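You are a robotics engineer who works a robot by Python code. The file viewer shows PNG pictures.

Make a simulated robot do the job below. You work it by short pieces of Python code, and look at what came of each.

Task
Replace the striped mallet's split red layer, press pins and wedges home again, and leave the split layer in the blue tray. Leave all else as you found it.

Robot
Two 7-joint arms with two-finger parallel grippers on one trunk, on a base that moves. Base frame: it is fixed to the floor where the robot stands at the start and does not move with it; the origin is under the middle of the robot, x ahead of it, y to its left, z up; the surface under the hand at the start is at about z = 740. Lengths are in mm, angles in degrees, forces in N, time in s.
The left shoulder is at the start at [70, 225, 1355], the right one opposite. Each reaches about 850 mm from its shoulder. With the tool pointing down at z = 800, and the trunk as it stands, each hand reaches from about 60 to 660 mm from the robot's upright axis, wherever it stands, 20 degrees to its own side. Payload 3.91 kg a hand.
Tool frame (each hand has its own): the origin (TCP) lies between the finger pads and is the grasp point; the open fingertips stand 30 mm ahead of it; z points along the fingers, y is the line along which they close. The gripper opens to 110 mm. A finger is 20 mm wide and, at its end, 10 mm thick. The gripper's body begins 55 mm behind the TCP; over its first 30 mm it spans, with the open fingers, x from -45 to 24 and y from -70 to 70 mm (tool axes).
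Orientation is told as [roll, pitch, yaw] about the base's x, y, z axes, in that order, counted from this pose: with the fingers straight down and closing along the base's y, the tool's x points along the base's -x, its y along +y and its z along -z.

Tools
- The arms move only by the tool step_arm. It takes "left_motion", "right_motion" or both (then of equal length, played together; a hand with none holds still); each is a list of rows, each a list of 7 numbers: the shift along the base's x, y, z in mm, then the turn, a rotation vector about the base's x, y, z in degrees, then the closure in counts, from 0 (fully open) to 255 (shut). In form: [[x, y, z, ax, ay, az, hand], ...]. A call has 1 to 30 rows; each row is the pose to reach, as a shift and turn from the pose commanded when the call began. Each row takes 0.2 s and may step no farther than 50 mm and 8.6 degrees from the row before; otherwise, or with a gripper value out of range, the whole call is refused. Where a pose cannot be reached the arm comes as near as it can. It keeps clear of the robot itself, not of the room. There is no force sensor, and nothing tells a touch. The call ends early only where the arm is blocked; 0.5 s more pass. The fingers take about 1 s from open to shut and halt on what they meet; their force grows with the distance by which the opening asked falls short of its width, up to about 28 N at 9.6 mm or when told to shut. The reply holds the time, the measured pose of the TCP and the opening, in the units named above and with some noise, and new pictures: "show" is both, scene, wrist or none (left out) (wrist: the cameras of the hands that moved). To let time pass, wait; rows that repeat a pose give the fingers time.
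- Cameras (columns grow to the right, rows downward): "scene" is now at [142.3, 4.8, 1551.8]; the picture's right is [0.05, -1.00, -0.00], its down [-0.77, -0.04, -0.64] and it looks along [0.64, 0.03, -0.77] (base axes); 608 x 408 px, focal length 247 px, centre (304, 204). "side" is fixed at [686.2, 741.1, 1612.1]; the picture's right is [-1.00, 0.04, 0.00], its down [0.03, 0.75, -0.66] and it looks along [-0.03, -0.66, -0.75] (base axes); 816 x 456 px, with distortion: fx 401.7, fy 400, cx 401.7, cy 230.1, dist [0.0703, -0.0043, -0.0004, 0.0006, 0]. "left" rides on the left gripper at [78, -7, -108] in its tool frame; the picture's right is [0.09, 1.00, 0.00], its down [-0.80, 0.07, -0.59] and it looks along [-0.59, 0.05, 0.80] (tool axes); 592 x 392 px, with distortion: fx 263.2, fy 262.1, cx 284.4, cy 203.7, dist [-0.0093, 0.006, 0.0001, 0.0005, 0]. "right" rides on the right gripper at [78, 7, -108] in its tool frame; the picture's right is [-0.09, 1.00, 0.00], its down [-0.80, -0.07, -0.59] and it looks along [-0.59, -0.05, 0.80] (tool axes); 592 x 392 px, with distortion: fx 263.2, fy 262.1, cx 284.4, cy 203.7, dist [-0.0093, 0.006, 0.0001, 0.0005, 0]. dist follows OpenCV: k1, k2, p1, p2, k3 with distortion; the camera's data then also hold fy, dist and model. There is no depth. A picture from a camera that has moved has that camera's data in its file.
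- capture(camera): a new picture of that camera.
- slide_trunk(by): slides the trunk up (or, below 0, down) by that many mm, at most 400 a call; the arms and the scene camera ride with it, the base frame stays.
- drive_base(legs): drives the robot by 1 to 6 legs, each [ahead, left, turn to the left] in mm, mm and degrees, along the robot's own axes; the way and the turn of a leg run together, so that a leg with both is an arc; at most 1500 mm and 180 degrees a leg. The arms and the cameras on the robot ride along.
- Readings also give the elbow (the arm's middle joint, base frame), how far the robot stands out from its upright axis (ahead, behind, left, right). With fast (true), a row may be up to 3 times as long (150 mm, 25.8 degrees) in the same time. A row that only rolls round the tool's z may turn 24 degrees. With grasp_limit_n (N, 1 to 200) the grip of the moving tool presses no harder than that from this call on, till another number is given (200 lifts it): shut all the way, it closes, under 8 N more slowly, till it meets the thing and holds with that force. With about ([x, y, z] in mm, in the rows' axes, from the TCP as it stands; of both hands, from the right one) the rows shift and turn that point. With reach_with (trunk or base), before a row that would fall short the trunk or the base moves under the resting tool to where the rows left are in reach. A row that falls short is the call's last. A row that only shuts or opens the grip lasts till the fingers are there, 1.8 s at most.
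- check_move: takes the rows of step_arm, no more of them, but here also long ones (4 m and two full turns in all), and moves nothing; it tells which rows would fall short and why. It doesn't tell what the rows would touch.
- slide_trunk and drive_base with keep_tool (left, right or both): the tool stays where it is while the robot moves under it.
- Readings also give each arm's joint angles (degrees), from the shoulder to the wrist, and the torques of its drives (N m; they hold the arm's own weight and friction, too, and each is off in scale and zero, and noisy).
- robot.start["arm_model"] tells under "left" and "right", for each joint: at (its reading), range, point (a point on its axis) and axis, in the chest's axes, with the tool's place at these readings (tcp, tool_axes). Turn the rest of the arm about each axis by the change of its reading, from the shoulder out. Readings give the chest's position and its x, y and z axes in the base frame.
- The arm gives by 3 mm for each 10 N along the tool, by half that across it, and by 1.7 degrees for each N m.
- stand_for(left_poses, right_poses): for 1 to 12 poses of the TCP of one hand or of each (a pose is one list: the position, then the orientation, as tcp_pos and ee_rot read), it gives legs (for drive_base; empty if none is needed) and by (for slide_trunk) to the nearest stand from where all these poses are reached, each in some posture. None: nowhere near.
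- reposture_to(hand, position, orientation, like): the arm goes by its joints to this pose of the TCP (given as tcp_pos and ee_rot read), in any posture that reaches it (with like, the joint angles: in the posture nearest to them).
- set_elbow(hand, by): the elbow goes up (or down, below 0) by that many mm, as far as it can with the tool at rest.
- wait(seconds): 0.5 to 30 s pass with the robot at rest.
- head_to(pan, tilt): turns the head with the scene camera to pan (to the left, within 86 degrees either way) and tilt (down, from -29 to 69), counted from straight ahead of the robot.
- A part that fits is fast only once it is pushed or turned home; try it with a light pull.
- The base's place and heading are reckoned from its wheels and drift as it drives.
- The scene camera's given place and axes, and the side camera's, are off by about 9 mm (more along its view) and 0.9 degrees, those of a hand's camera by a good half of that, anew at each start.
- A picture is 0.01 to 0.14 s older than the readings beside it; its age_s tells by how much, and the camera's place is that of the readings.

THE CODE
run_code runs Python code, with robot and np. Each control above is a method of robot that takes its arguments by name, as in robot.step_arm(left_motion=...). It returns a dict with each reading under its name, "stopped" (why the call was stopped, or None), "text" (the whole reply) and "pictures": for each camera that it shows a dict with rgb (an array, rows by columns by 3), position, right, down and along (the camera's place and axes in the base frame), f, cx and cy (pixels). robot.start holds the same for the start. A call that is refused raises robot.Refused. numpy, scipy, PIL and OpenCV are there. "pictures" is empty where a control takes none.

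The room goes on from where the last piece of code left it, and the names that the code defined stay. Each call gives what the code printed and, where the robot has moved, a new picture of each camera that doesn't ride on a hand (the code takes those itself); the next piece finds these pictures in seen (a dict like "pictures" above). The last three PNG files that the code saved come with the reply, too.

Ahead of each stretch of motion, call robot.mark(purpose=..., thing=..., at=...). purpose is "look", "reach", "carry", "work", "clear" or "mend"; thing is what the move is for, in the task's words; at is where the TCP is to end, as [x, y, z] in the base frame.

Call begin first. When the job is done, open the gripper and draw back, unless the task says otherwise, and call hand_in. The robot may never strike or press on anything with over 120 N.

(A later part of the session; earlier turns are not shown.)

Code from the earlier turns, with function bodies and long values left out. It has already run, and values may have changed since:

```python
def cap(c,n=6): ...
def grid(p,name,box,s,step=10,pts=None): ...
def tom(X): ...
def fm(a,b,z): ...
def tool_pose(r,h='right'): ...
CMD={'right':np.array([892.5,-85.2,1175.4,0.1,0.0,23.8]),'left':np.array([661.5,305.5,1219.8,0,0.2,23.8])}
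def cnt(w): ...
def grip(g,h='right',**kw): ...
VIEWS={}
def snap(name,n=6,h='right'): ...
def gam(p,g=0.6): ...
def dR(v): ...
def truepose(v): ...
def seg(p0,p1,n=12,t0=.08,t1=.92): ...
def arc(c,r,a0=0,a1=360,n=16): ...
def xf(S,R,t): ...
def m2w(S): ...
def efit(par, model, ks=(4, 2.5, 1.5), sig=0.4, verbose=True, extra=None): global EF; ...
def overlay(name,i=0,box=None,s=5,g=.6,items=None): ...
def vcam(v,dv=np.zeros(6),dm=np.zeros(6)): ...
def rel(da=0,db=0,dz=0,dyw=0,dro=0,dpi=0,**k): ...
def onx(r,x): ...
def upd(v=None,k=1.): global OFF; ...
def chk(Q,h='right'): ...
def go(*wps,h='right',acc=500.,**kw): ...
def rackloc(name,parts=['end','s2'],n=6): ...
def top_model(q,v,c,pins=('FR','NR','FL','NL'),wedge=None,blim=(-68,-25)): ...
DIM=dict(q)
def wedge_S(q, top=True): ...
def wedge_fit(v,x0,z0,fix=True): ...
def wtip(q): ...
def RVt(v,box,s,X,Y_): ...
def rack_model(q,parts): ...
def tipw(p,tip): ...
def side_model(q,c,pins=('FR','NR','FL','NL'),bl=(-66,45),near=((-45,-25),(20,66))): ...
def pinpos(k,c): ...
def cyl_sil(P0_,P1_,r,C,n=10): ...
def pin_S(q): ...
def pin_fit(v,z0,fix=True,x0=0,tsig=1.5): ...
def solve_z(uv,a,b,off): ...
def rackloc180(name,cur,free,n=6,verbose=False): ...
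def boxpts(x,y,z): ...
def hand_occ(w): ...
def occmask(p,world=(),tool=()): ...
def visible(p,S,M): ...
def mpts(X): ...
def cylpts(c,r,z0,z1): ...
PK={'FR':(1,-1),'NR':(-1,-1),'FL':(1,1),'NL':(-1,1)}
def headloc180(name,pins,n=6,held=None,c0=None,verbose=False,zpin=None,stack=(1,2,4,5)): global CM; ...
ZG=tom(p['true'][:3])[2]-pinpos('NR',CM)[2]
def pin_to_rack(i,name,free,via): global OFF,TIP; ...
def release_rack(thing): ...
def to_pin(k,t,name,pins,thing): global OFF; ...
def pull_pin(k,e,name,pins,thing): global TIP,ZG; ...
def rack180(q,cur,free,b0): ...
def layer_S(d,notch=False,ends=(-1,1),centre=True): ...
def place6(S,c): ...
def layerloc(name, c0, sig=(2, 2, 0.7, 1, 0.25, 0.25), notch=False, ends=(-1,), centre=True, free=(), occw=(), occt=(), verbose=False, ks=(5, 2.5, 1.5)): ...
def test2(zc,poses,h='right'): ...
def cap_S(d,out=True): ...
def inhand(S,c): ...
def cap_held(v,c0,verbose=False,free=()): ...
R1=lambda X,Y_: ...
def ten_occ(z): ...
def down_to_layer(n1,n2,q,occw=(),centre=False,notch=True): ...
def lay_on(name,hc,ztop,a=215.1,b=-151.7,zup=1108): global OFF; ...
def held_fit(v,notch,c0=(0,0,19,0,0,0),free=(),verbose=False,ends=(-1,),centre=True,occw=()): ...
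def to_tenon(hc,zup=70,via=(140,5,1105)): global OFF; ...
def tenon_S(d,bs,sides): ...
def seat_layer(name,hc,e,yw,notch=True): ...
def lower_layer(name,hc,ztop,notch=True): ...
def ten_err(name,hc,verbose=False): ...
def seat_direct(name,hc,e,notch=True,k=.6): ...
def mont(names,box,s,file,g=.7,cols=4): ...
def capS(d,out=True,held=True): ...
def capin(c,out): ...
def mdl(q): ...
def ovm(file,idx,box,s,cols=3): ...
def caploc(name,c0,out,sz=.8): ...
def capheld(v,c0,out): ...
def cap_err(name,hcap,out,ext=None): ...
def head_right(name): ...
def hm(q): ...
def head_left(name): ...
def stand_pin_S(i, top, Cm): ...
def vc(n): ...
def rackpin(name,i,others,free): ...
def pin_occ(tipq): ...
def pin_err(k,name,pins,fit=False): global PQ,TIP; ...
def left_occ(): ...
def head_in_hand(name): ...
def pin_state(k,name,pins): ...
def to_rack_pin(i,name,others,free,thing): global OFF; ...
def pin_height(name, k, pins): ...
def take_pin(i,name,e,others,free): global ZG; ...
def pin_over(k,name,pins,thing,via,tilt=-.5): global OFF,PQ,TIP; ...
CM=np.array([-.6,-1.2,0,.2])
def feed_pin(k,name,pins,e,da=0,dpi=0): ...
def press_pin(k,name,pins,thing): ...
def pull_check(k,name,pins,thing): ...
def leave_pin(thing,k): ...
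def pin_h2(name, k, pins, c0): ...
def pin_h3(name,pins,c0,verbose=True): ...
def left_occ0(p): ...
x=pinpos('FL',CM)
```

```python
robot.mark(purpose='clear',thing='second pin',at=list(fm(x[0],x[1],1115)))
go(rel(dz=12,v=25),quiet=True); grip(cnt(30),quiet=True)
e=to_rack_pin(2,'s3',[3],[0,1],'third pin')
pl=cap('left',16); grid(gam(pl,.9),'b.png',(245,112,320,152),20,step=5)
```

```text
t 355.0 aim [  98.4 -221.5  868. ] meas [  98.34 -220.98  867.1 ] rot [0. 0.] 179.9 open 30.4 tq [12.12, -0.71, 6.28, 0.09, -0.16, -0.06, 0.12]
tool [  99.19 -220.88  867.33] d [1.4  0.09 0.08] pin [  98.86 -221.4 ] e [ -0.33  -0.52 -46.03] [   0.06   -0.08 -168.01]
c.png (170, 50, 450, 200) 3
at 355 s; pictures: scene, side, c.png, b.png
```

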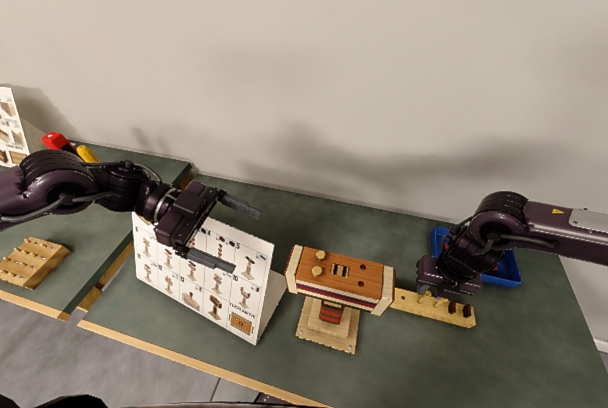

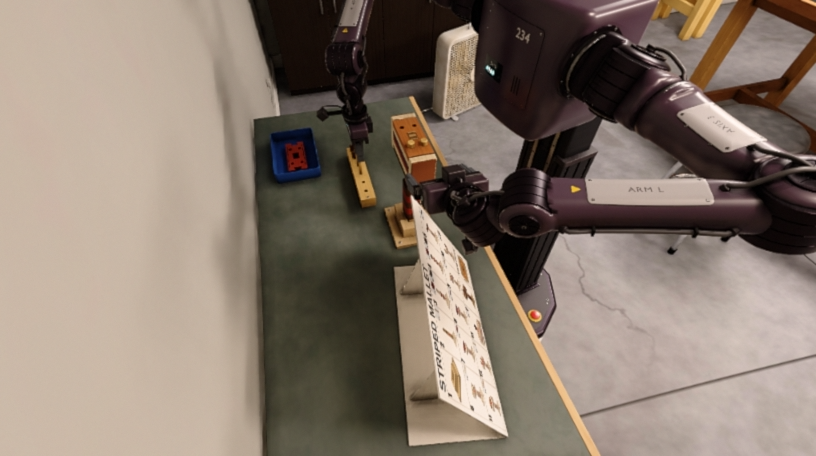

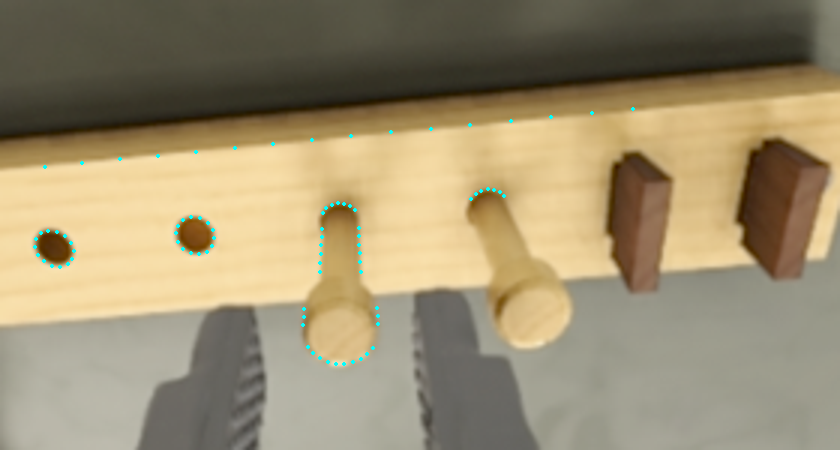

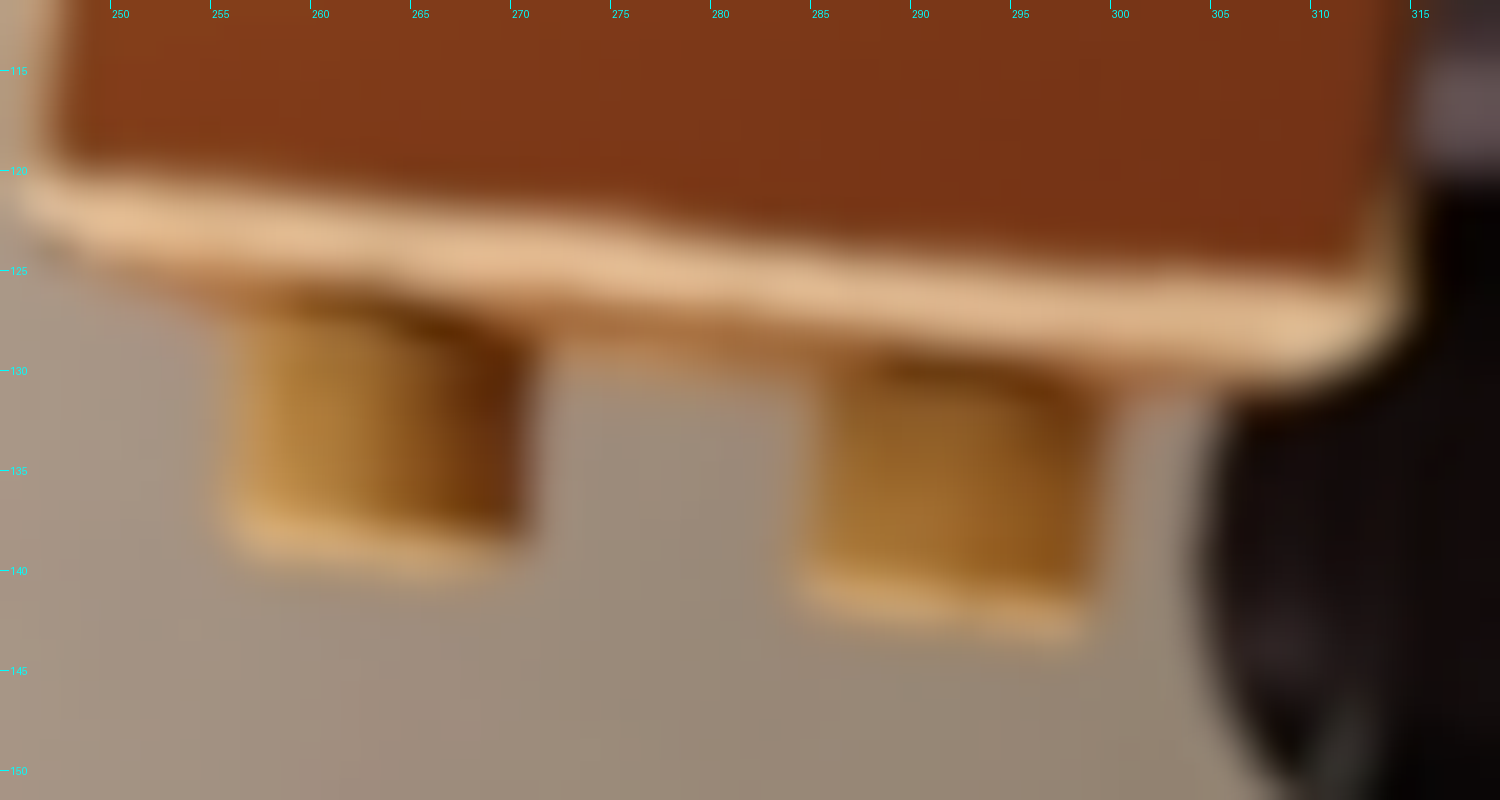

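```python
CM=np.array([-.9,-1.2,0,.1])
take_pin(2,'s3',e,[3],[0,1])
e=pin_over('NR','s3o',['NL','FL'],'third pin',(135,-110,1190),tilt=-.6)
```

```text
t 355.9 aim [  98.2  -221.86  855.57] meas [  98.92 -221.61  854.6 ] rot [0. 0.] 179.9 open 30.4 tq [12.35, 0.84, 6.27, 0.22, 0.01, -0.05, 0.02]
tool [  99.01 -221.5   855.64] d [0.55 0.84 0.12] pin [  98.47 -221.28] e [ -0.54   0.21 -34.34] [   0.05   -0.03 -167.99]
t 356.9 aim [  98.2  -221.86  855.57] meas [  98.92 -221.61  855.1 ] rot [0. 0.] 179.9 open 14.4 tq [11.96, 0.31, 6.25, 0.13, -0.02, 0.04, 0.05]
ZG 34.800416414149026
t 361.7 aim [ -15.77  -37.87 1169.5 ] meas [ -15.69  -39.23 1168.7 ] rot [-0.2 -0.6] 179.8 open 14.4 tq [10.15, 1.2, 4.47, -7.18, -0.11, -0.03, 0.0]
pin [-0.47 -0.38 34.7 ] 0.7267881298423409 0.3719259511806948 tip [  0.54  -0.9  114.19]
b.png (220, 80, 340, 200) 7
head [-0.5   0.09  0.87  0.21] tool [ -16.69  -38.43 1169.2 ] [  -0.14   -0.64 -168.05]
a.png (150, 50, 420, 190) 5
tip err [-2.13 -0.66  4.52]
at 362 s; pictures: scene, side, b.png, a.png
```

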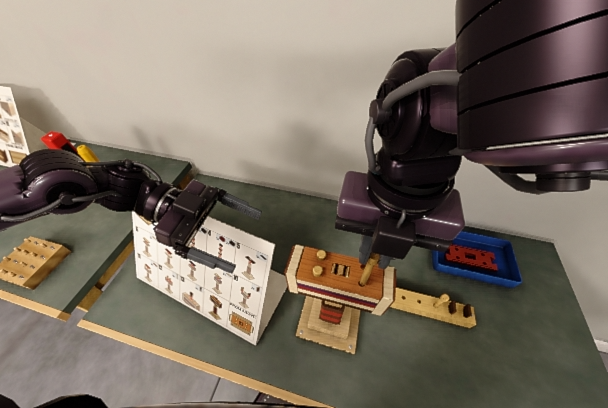

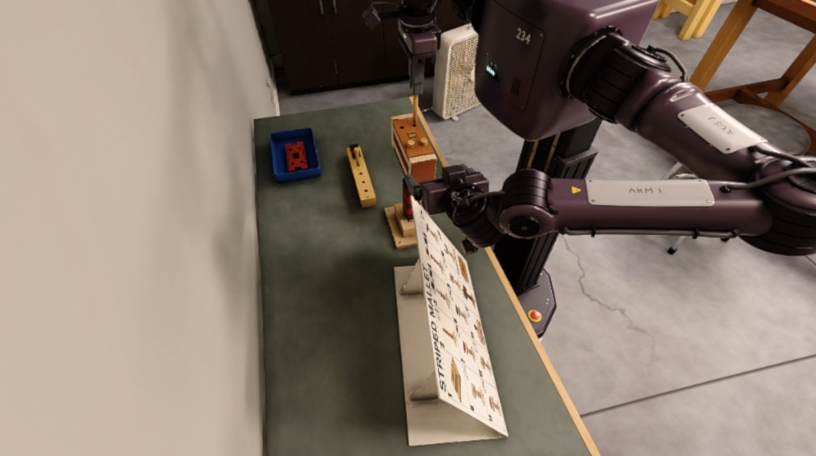

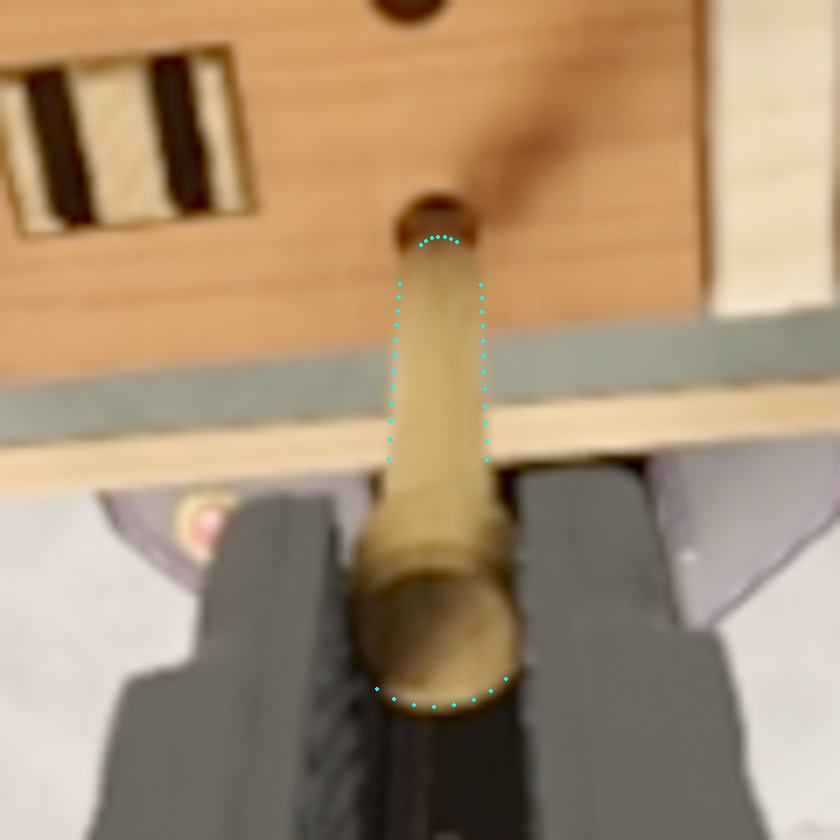

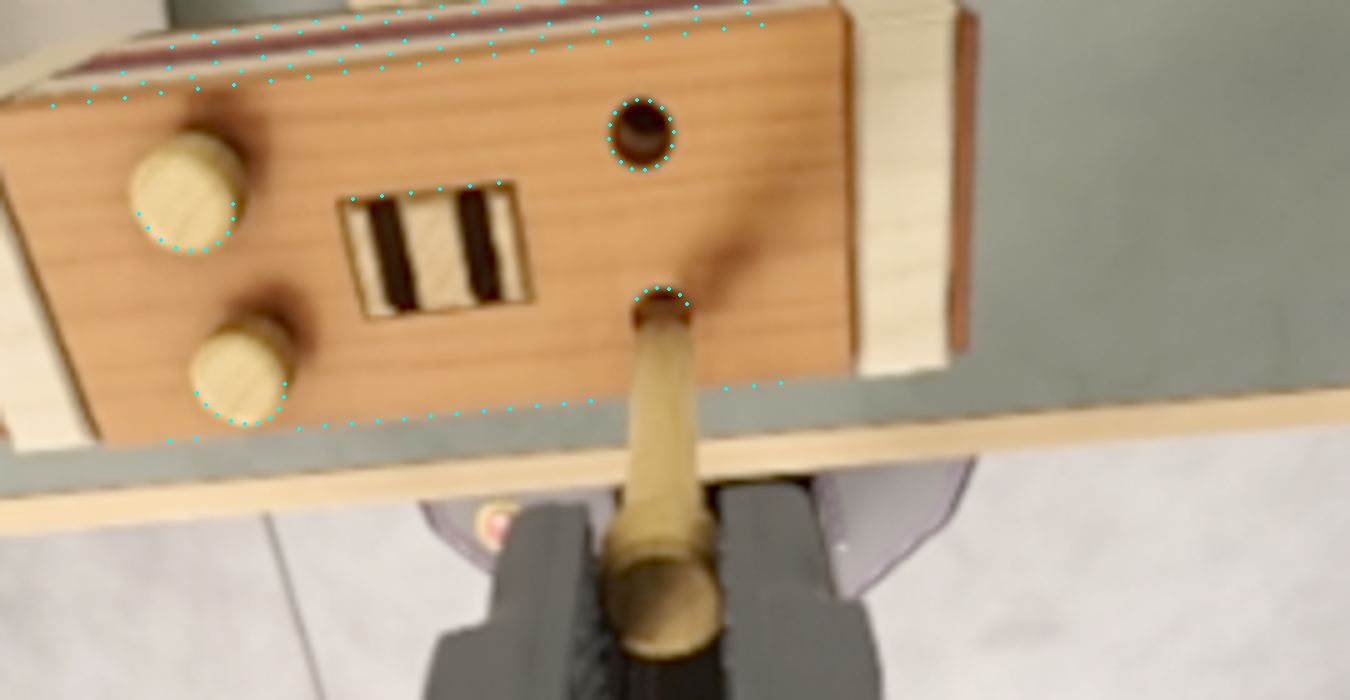

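```python
go(rel(da=1.6,db=.5,dz=-1.5,v=15))
e=pin_err('NR','s3p',['NL','FL'],False)
if np.hypot(*e[:2])<1.6:
    u,lag=feed_pin('NR','s3',['NL','FL'],e)
    grid(gam(VIEWS['s3q'],.7),'a.png',(220,80,340,200),7)
```

```text
t 362.5 aim [ -14.17  -37.37 1168.  ] meas [ -14.37  -38.8  1168.9 ] rot [-0.2 -0.6] 179.8 open 14.4 tq [9.03, 0.13, 4.13, -7.24, -0.01, -0.03, -0.06]
head [-0.26 -0.38  1.35  0.24] tool [ -14.78  -38.66 1168.79] [  -0.17   -0.62 -168.04]
a.png (150, 50, 420, 190) 5
tip err [-0.43 -0.34  3.62]
t 363.6 aim [ -13.85  -37.12 1155.39] meas [ -14.71  -38.01 1154.6 ] rot [-0.1 -0.6] 179.8 open 14.4 tq [9.84, 0.57, 4.5, -7.14, 0.02, 0.04, 0.1]
head [0.01 0.02 0.46 0.19] tool [ -14.46  -37.5  1154.52] [  -0.08   -0.67 -168.02]
>> underside over top [-0.53 -0.4  69.75] in hand z 34.69 lag -2.76
u [-0.53 -0.4  69.73]
at 364 s; pictures: scene, side, a.png
```

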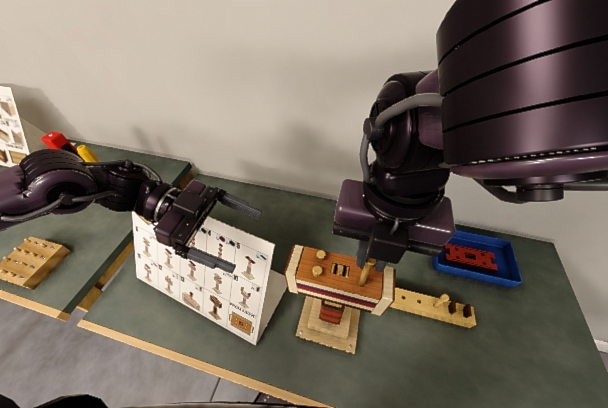

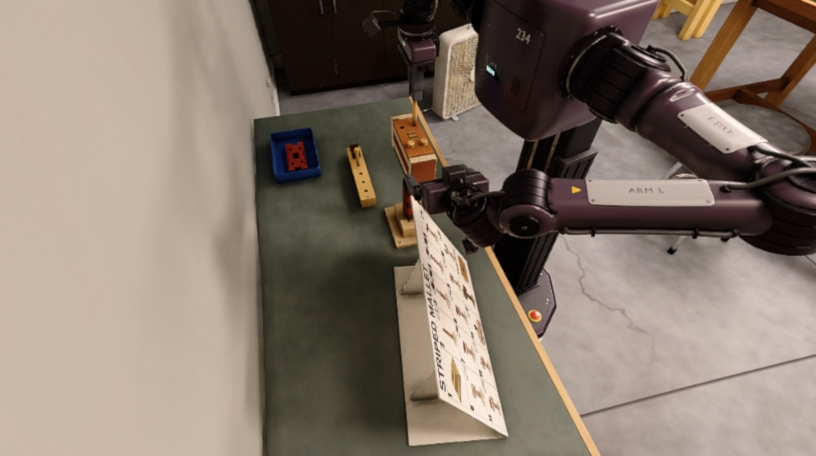

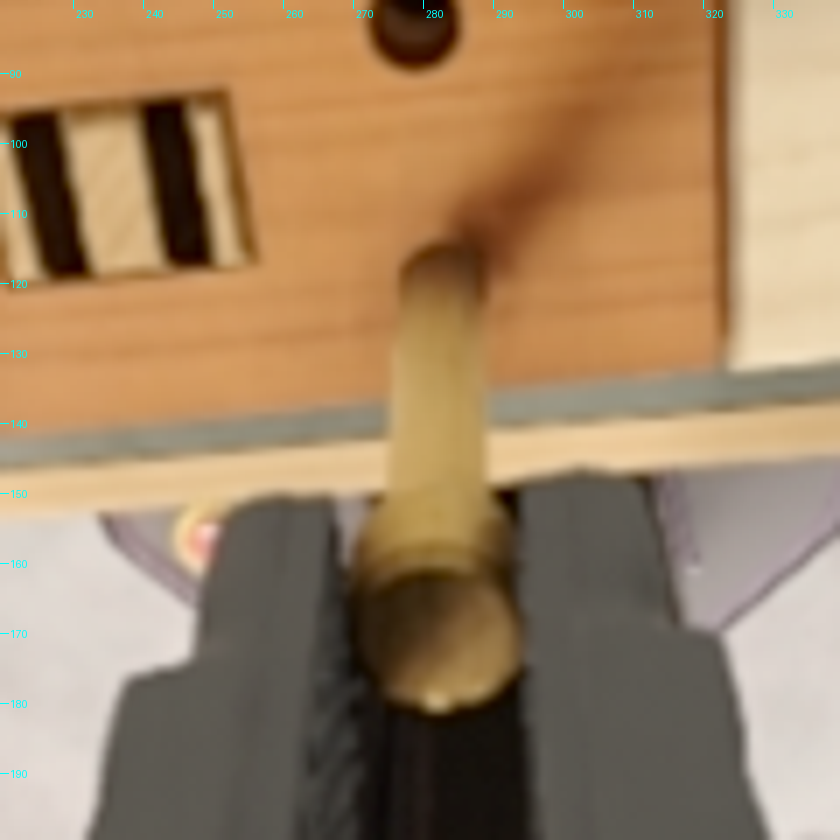

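```python
def press_pin(k,name,pins,thing,over=8.5):
    t=truepose(name+'q'); d=t[2]-(1049.63+ZG-1.3)
    x=pinpos(k,CM); robot.mark(purpose='work',thing=thing+' (press home)',at=list(fm(x[0],x[1],1049.6+ZG-1.3)))
    go(rel(dz=-(d-20),v=40),rel(dz=-(d+over),v=16))
    snap(name+'t',8); q=pin_h3(name+'t',pins+[k],np.r_[CM[:2],0,CM[3]]); t=truepose(name+'t'); print('TCP over top',t[2]-1049.63,t[2]-q['c'][2],'ZG',ZG,'lag',t[2]-CMD['right'][2])
    grid(gam(VIEWS[name+'t'],.7),'a.png',(160,60,380,200),6); return q
q=press_pin('NR','s3',['NL','FL'],'third pin')
```

```text
t 367.1 aim [ -13.85  -37.12 1075.5 ] meas [ -14.37  -38.8  1081.9 ] rot [-0.2 -0.5] 179.8 open 14.5 tq [6.71, -0.09, 1.73, -3.37, 0.48, -0.57, 0.04]
s3t head [  -0.87   -2.11 1049.47    0.07    0.36   -0.21] {'NL': [1.37, 0.31], 'FL': [2.15, 0.09], 'NR': [-0.25, 0.1]}
TCP over top 32.16409875396471 32.32476492676483 ZG 34.800416414149026 lag 4.407278409375522
at 367 s; pictures: scene, side, a.png
```

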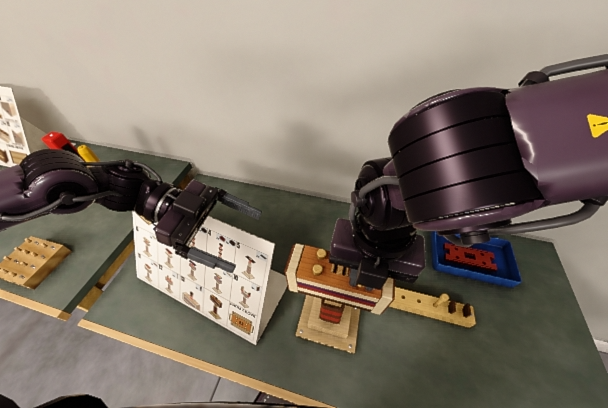

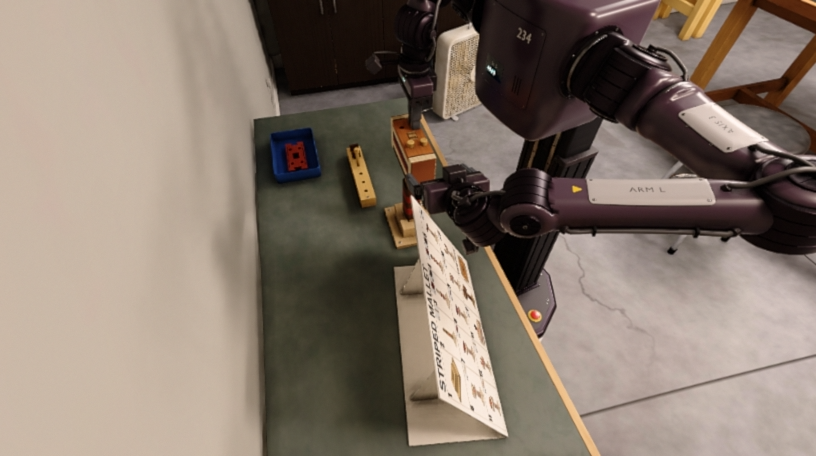

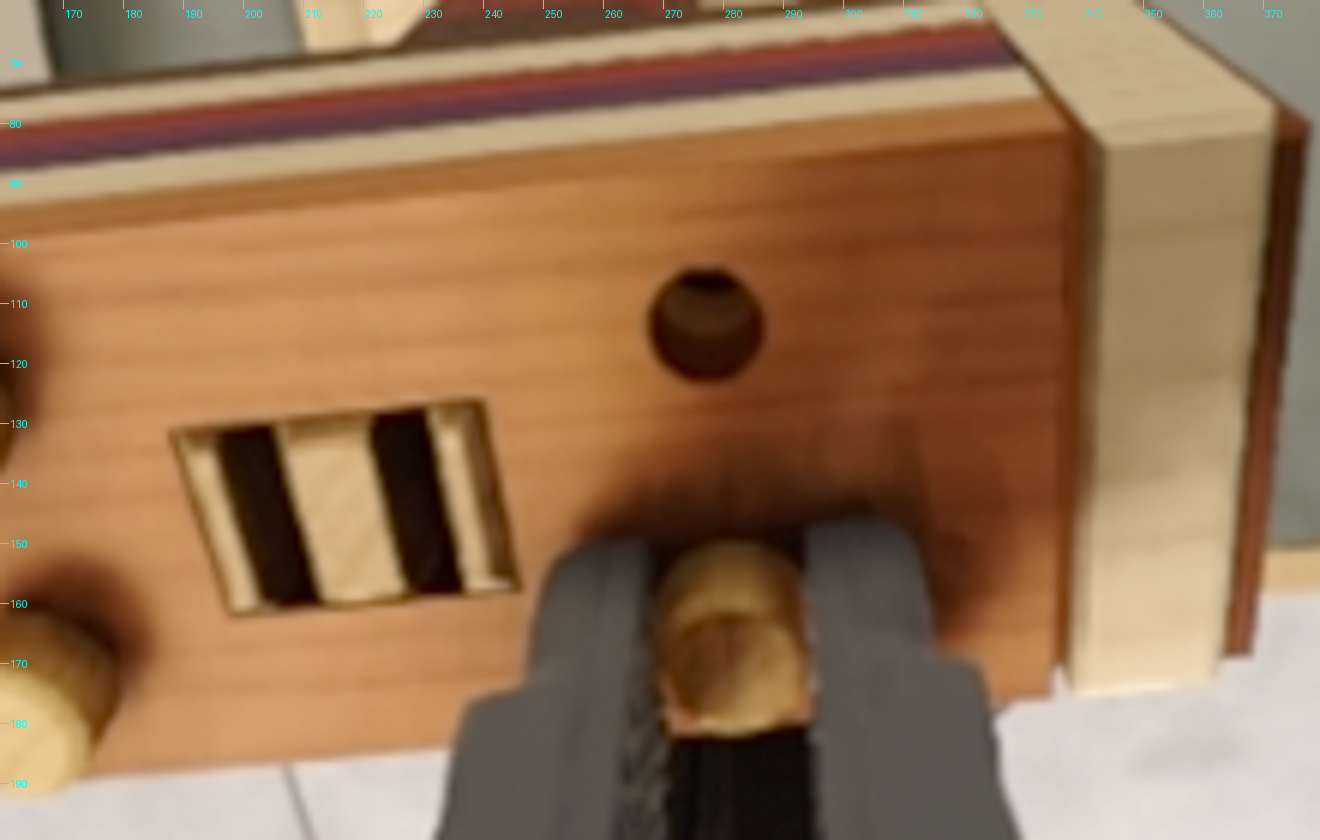

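```python
def pull_check(k,name,pins,thing,up=10.5):
    x=pinpos(k,CM); robot.mark(purpose='work',thing=thing+' (light pull to check)',at=list(fm(x[0],x[1],1084)))
    go(rel(dz=up,v=15)); snap(name+'u',8); q=pin_h3(name+'u',pins+[k],np.r_[CM[:2],0,CM[3]]); t=truepose(name+'u'); print('TCP over top',t[2]-q['c'][2],'lag',t[2]-CMD['right'][2]); return q
q2=pull_check('NR','s3',['NL','FL'],'third pin')
mont(['s3t','s3u'],(185,100,350,200),5.5,'a.png',cols=2)
if q2['NR'][0]<q['NR'][0]+.8:
    leave_pin('third pin','NR'); snap('s3v',8); q3=pin_h3('s3v',['NL','FL','NR'],np.r_[CM[:2],0,CM[3]])
    e=to_rack_pin(3,'s4',[],[1,2],'fourth pin')
    pl=cap('left',16); grid(gam(pl,.9),'b.png',(245,112,320,152),20,step=5)
```

```text
t 368.2 aim [ -13.85  -37.12 1086.  ] meas [ -13.44  -36.85 1083.6 ] rot [ 0.  -0.8] 180.0 open 14.4 tq [12.7, 2.28, 5.83, -6.41, -0.26, 0.04, 0.02]
s3u head [   0.86    0.26 1049.6    -0.32   -0.11    0.54] {'NL': [0.36, 0.74], 'FL': [1.01, 0.72], 'NR': [0.69, -0.02]}
TCP over top 33.74449167313287 lag -4.54427612885388
at 368 s; pictures: scene, side, a.png
```

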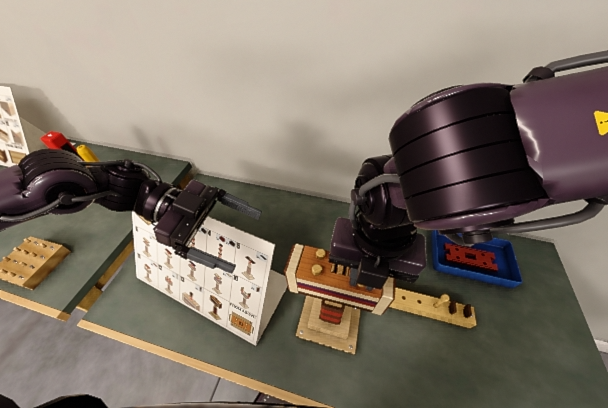

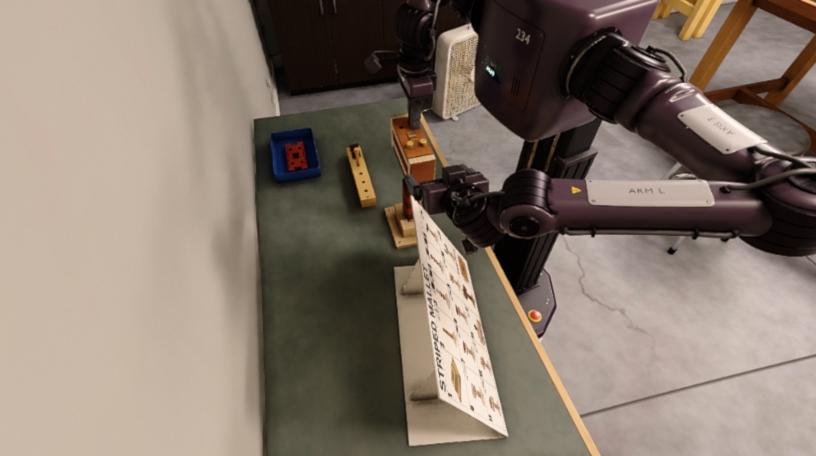

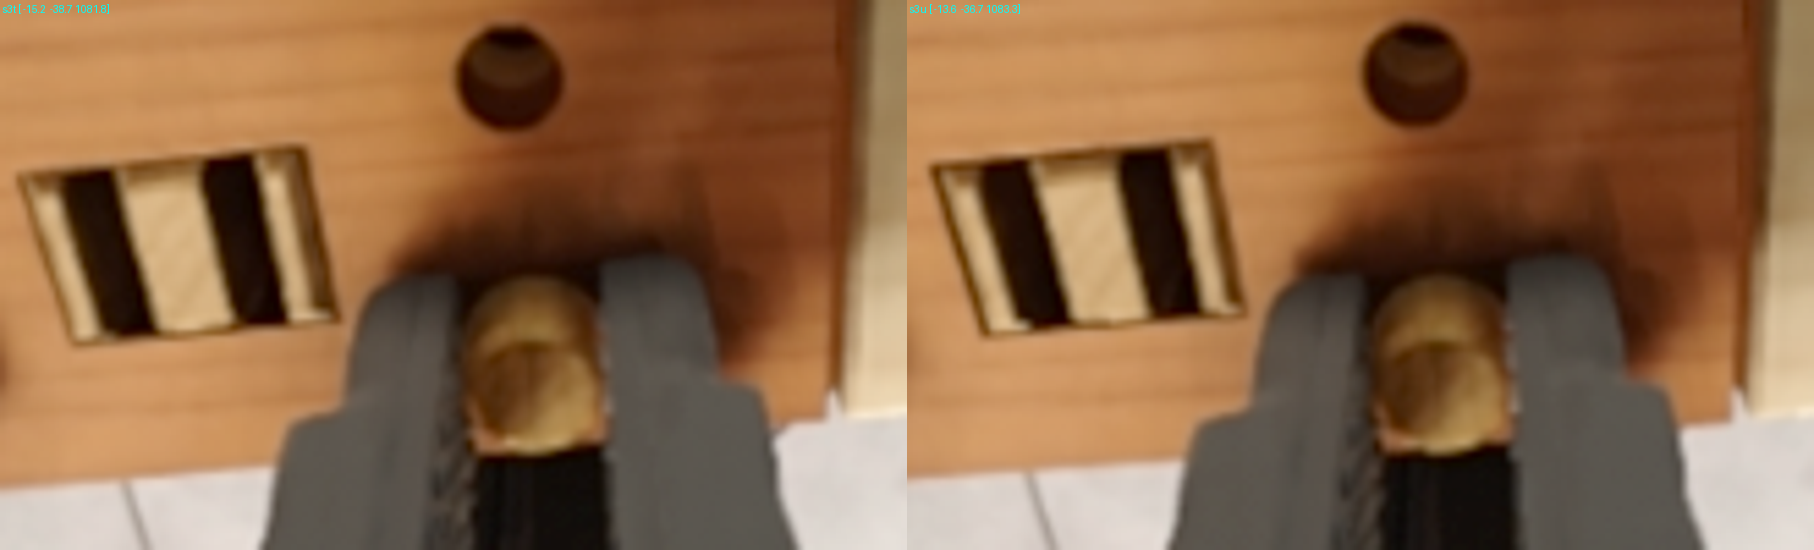

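```python
x=pinpos('NR',CM); robot.mark(purpose='work',thing='third pin (press home)',at=list(fm(x[0],x[1],1082)))
go(rel(dz=-10,v=20),rel(dz=-2.3,v=25),quiet=True)
robot.mark(purpose='clear',thing='third pin',at=list(fm(x[0],x[1],1115)))
grip(cnt(30),quiet=True); snap('s3v',8); q3=pin_h3('s3v',['NL','FL','NR'],np.r_[CM[:2],0,CM[3]])
e=to_rack_pin(3,'s4',[],[1,2],'fourth pin')
pl=cap('left',16); grid(gam(pl,.9),'b.png',(245,112,320,152),20,step=5)
```

```text
s3v head [   0.79   -1.81 1050.09   -0.34    0.09    0.62] {'NL': [3.19, 0.08], 'FL': [4.39, 0.11], 'NR': [4.28, -0.16]}
t 374.3 aim [  99.1 -261.4  868. ] meas [  99.65 -261.65  866.1 ] rot [-0.2  0. ] 180.1 open 30.6 tq [11.25, -0.32, 6.21, -0.34, 0.11, -0.06, -0.01]
tool [ 101.23 -261.66  866.41] d [1.04 0.12 0.5 ] pin [  99.26 -261.24] e [ -1.97   0.42 -45.11] [  -0.08   -0.07 -167.86]
c.png (170, 50, 450, 200) 3
at 374 s; pictures: scene, side, c.png, b.png
```

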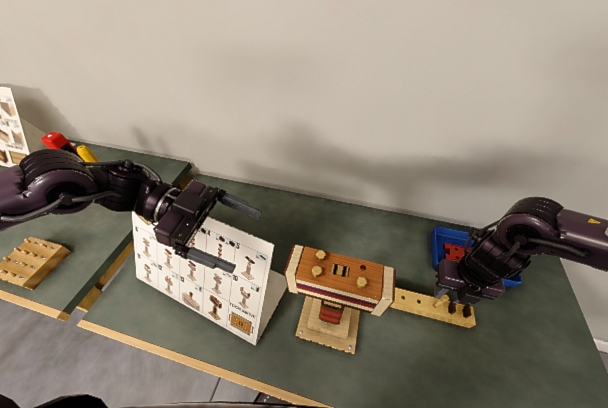

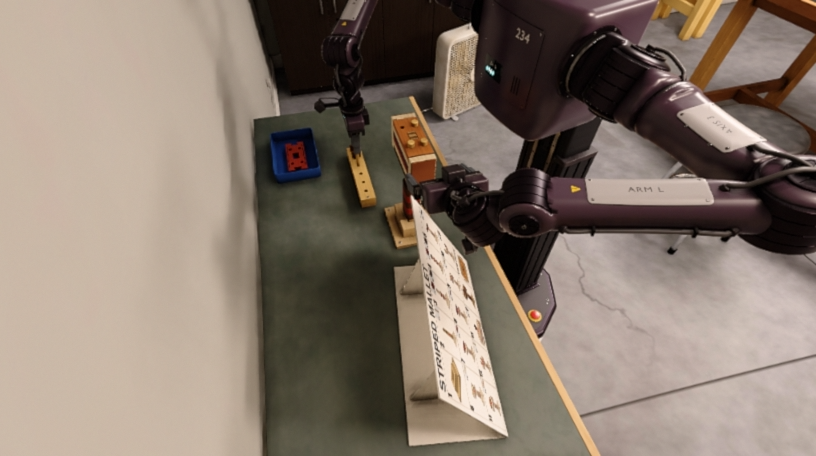

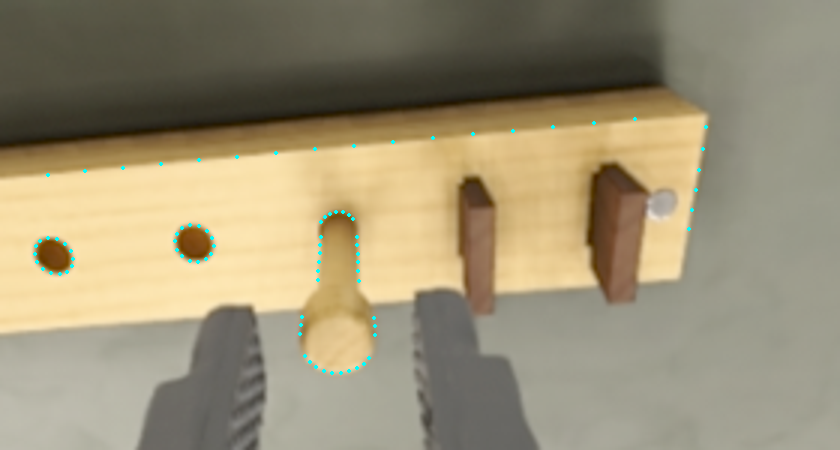

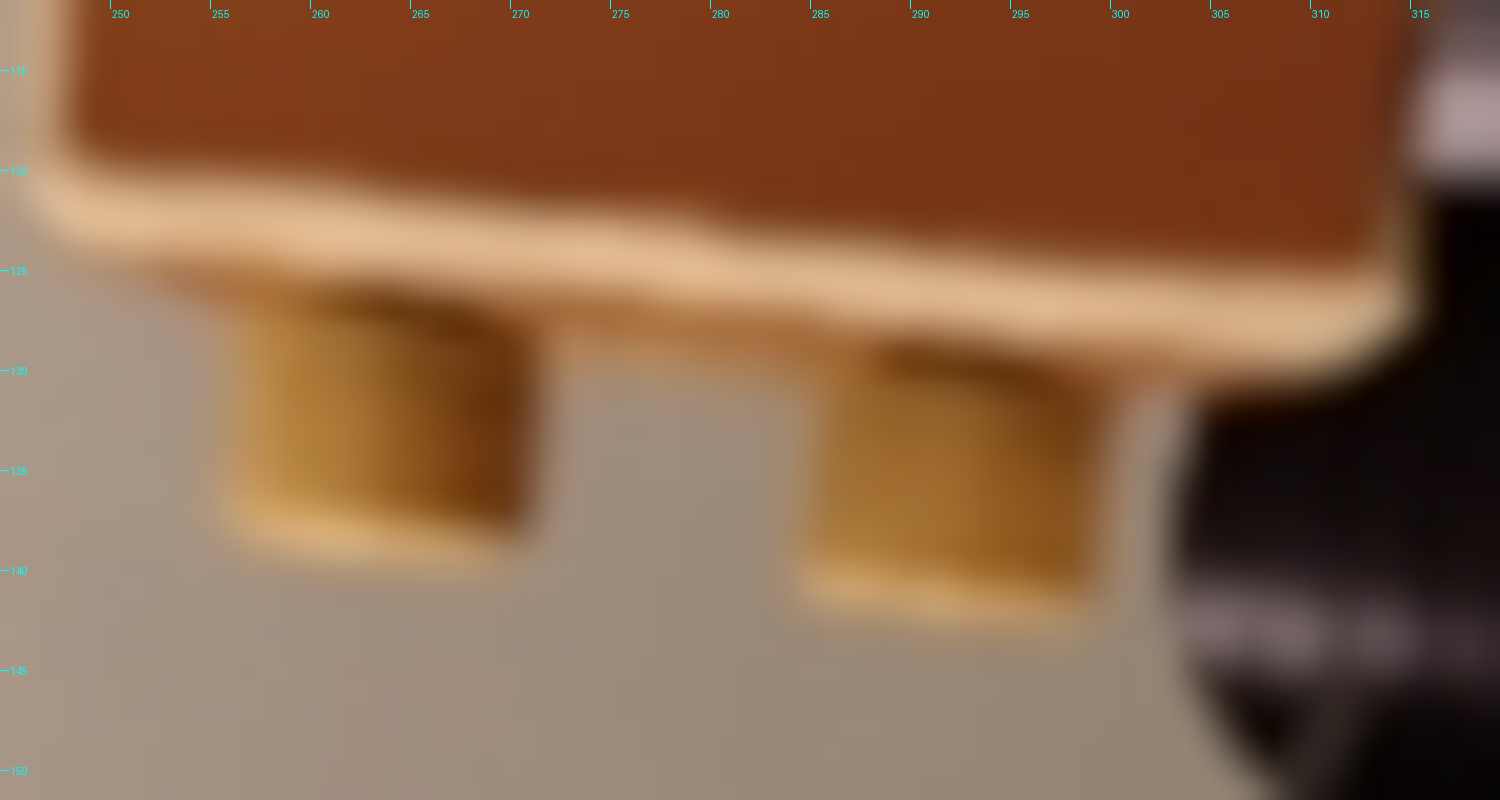

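```python
for c0 in ([-1,-1.8,0,0],[-2,-2,0,0]):
    q3=pin_h3('s3v',['NL','FL','NR'],np.array(c0,float))
overlay('a.png',0,(100,60,400,220),5)
```

```text
s3v head [  -2.27   -2.31 1049.85   -0.26    0.12   -0.22] {'NL': [0.94, 0.37], 'FL': [1.7, 0.17], 'NR': [-0.17, -0.02]}
s3v head [  -2.29   -2.3  1049.79   -0.27    0.18   -0.23] {'NL': [0.95, 0.37], 'FL': [1.7, 0.18], 'NR': [-0.11, -0.02]}
a.png (100, 60, 400, 220) 5
at 374 s; pictures: a.png
```

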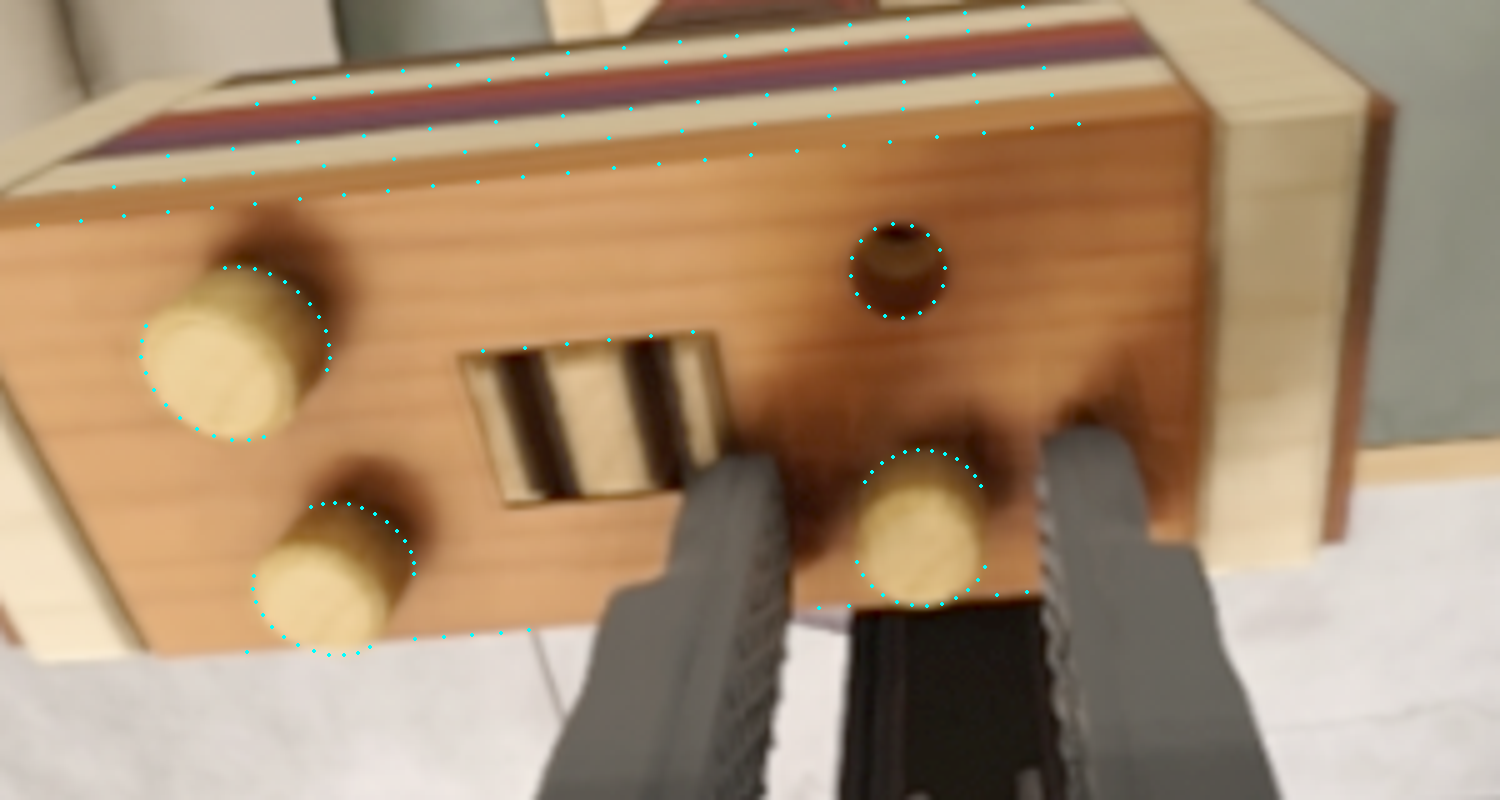

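```python
CM=np.array([-1.6,-1.6,0,-.1])
take_pin(3,'s4',e,[],[1,2])
e=pin_over('FR','s4o',['NL','FL','NR'],'fourth pin',(140,-130,1190),tilt=-.45)
```

```text
t 375.7 aim [  97.92 -261.11  856.49] meas [  99.2  -259.92  855.9 ] rot [-0.2  0. ] 180.1 open 30.6 tq [10.59, -0.15, 6.23, -0.48, -0.11, 0.05, 0.12]
tool [  99.57 -260.47  856.2 ] d [0.73 0.35 0.04] pin [  99.26 -261.22] e [ -0.32  -0.75 -34.9 ] [  -0.12   -0.02 -167.83]
t 376.7 aim [  97.92 -261.11  856.49] meas [  98.96 -260.07  856.1 ] rot [-0.2 -0.1] 180.1 open 14.6 tq [10.83, -0.09, 6.2, 0.04, 0.11, -0.1, 0.02]
ZG 35.07480826973699
t 381.4 aim [  13.27  -38.27 1169.77] meas [  14.45  -37.92 1169.1 ] rot [-0.3 -0.4] 179.9 open 14.6 tq [10.64, 1.11, 4.5, -6.77, -0.17, -0.02, 0.0]
pin [ 0.26 -0.24 34.97] 0.4458427269854377 -0.12432768947098172 tip [  0.87  -0.07 114.46]
b.png (220, 80, 340, 200) 7
head [-0.24 -0.35  0.45 -0.29] tool [  13.63  -38.21 1169.27] [  -0.25   -0.52 -168.03]
a.png (150, 50, 420, 190) 5
tip err [-1.04 -0.57  4.73]
at 381 s; pictures: scene, side, b.png, a.png
```

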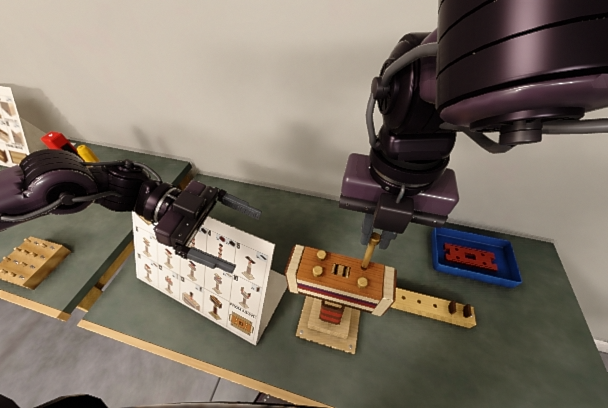

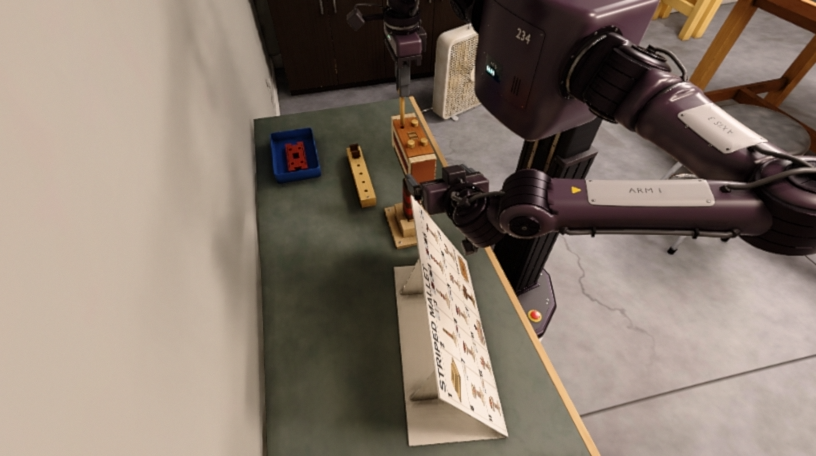

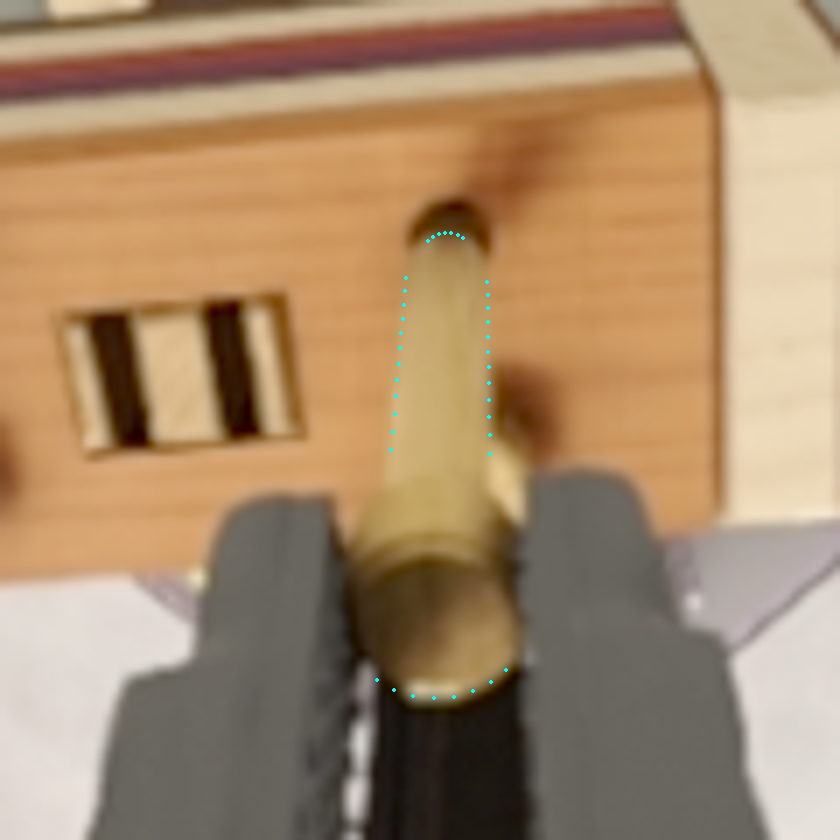

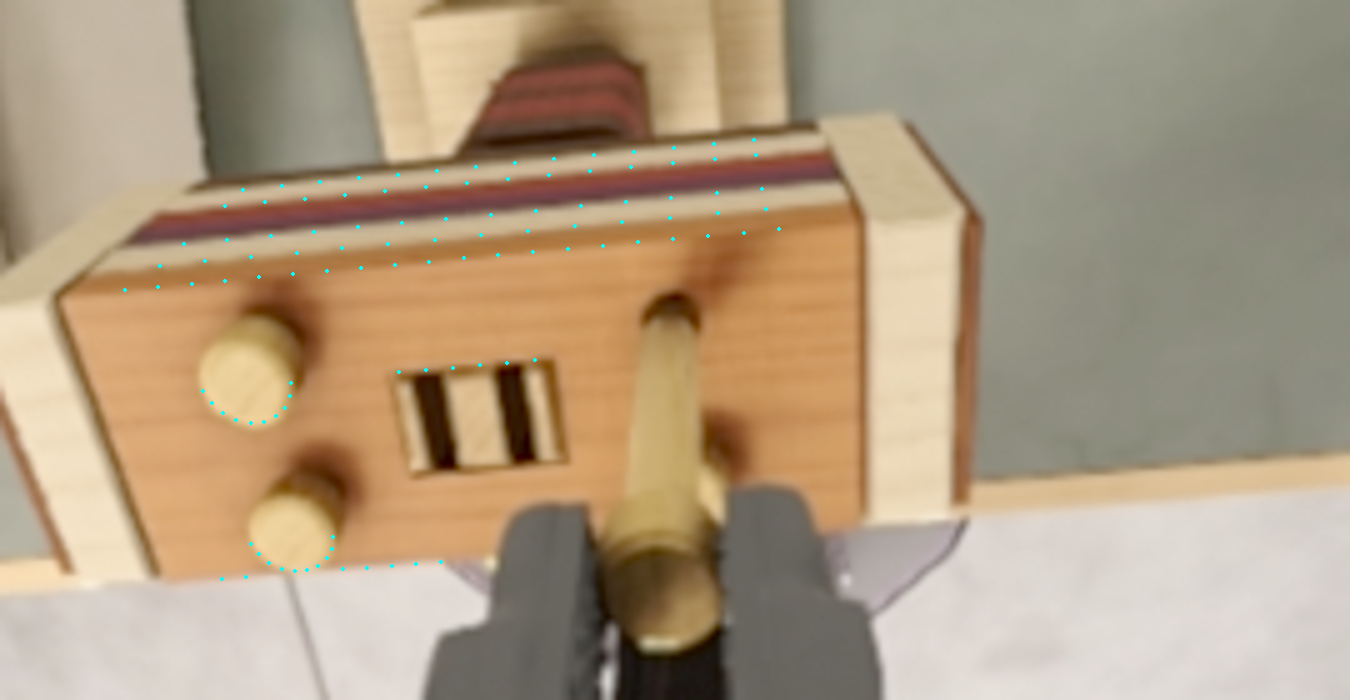

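```python
e[1]=.2
u,lag=feed_pin('FR','s4',['NL','FL','NR'],e)
grid(gam(VIEWS['s4q'],.7),'b.png',(220,80,340,200),6)
if u[2]<72.5 and lag<-.8: q=press_pin('FR','s4',['NL','FL','NR'],'fourth pin')
```

```text
t 382.7 aim [  14.05  -38.42 1156.05] meas [  13.05  -38.75 1156.7 ] rot [-0.3 -0.4] 179.9 open 14.6 tq [9.91, 0.74, 4.4, -6.56, -0.03, 0.05, 0.14]
head [-1.01 -0.55  0.64 -0.24] tool [  13.06  -39.14 1156.35] [  -0.25   -0.48 -167.99]
>> underside over top [-0.76 -1.49 71.22] in hand z 34.86 lag -1.59
u [-0.76 -1.49 71.11]
t 386.1 aim [  14.05  -38.42 1074.6 ] meas [  12.94  -38.31 1081.3 ] rot [-0.3 -0.1] 179.8 open 14.7 tq [7.02, -0.33, 1.97, -2.03, 0.52, 0.0, 0.01]
s4t head [  -0.8    -1.54 1049.67   -0.15    0.42    0.03] {'NL': [0.7, 0.32], 'FL': [1.39, 0.05], 'NR': [-0.15, -0.26], 'FR': [-0.05, -0.15]}
TCP over top 32.05631208450154 32.017796745722535 ZG 35.07480826973699 lag 5.194567588564723
at 386 s; pictures: scene, side, b.png, a.png
```

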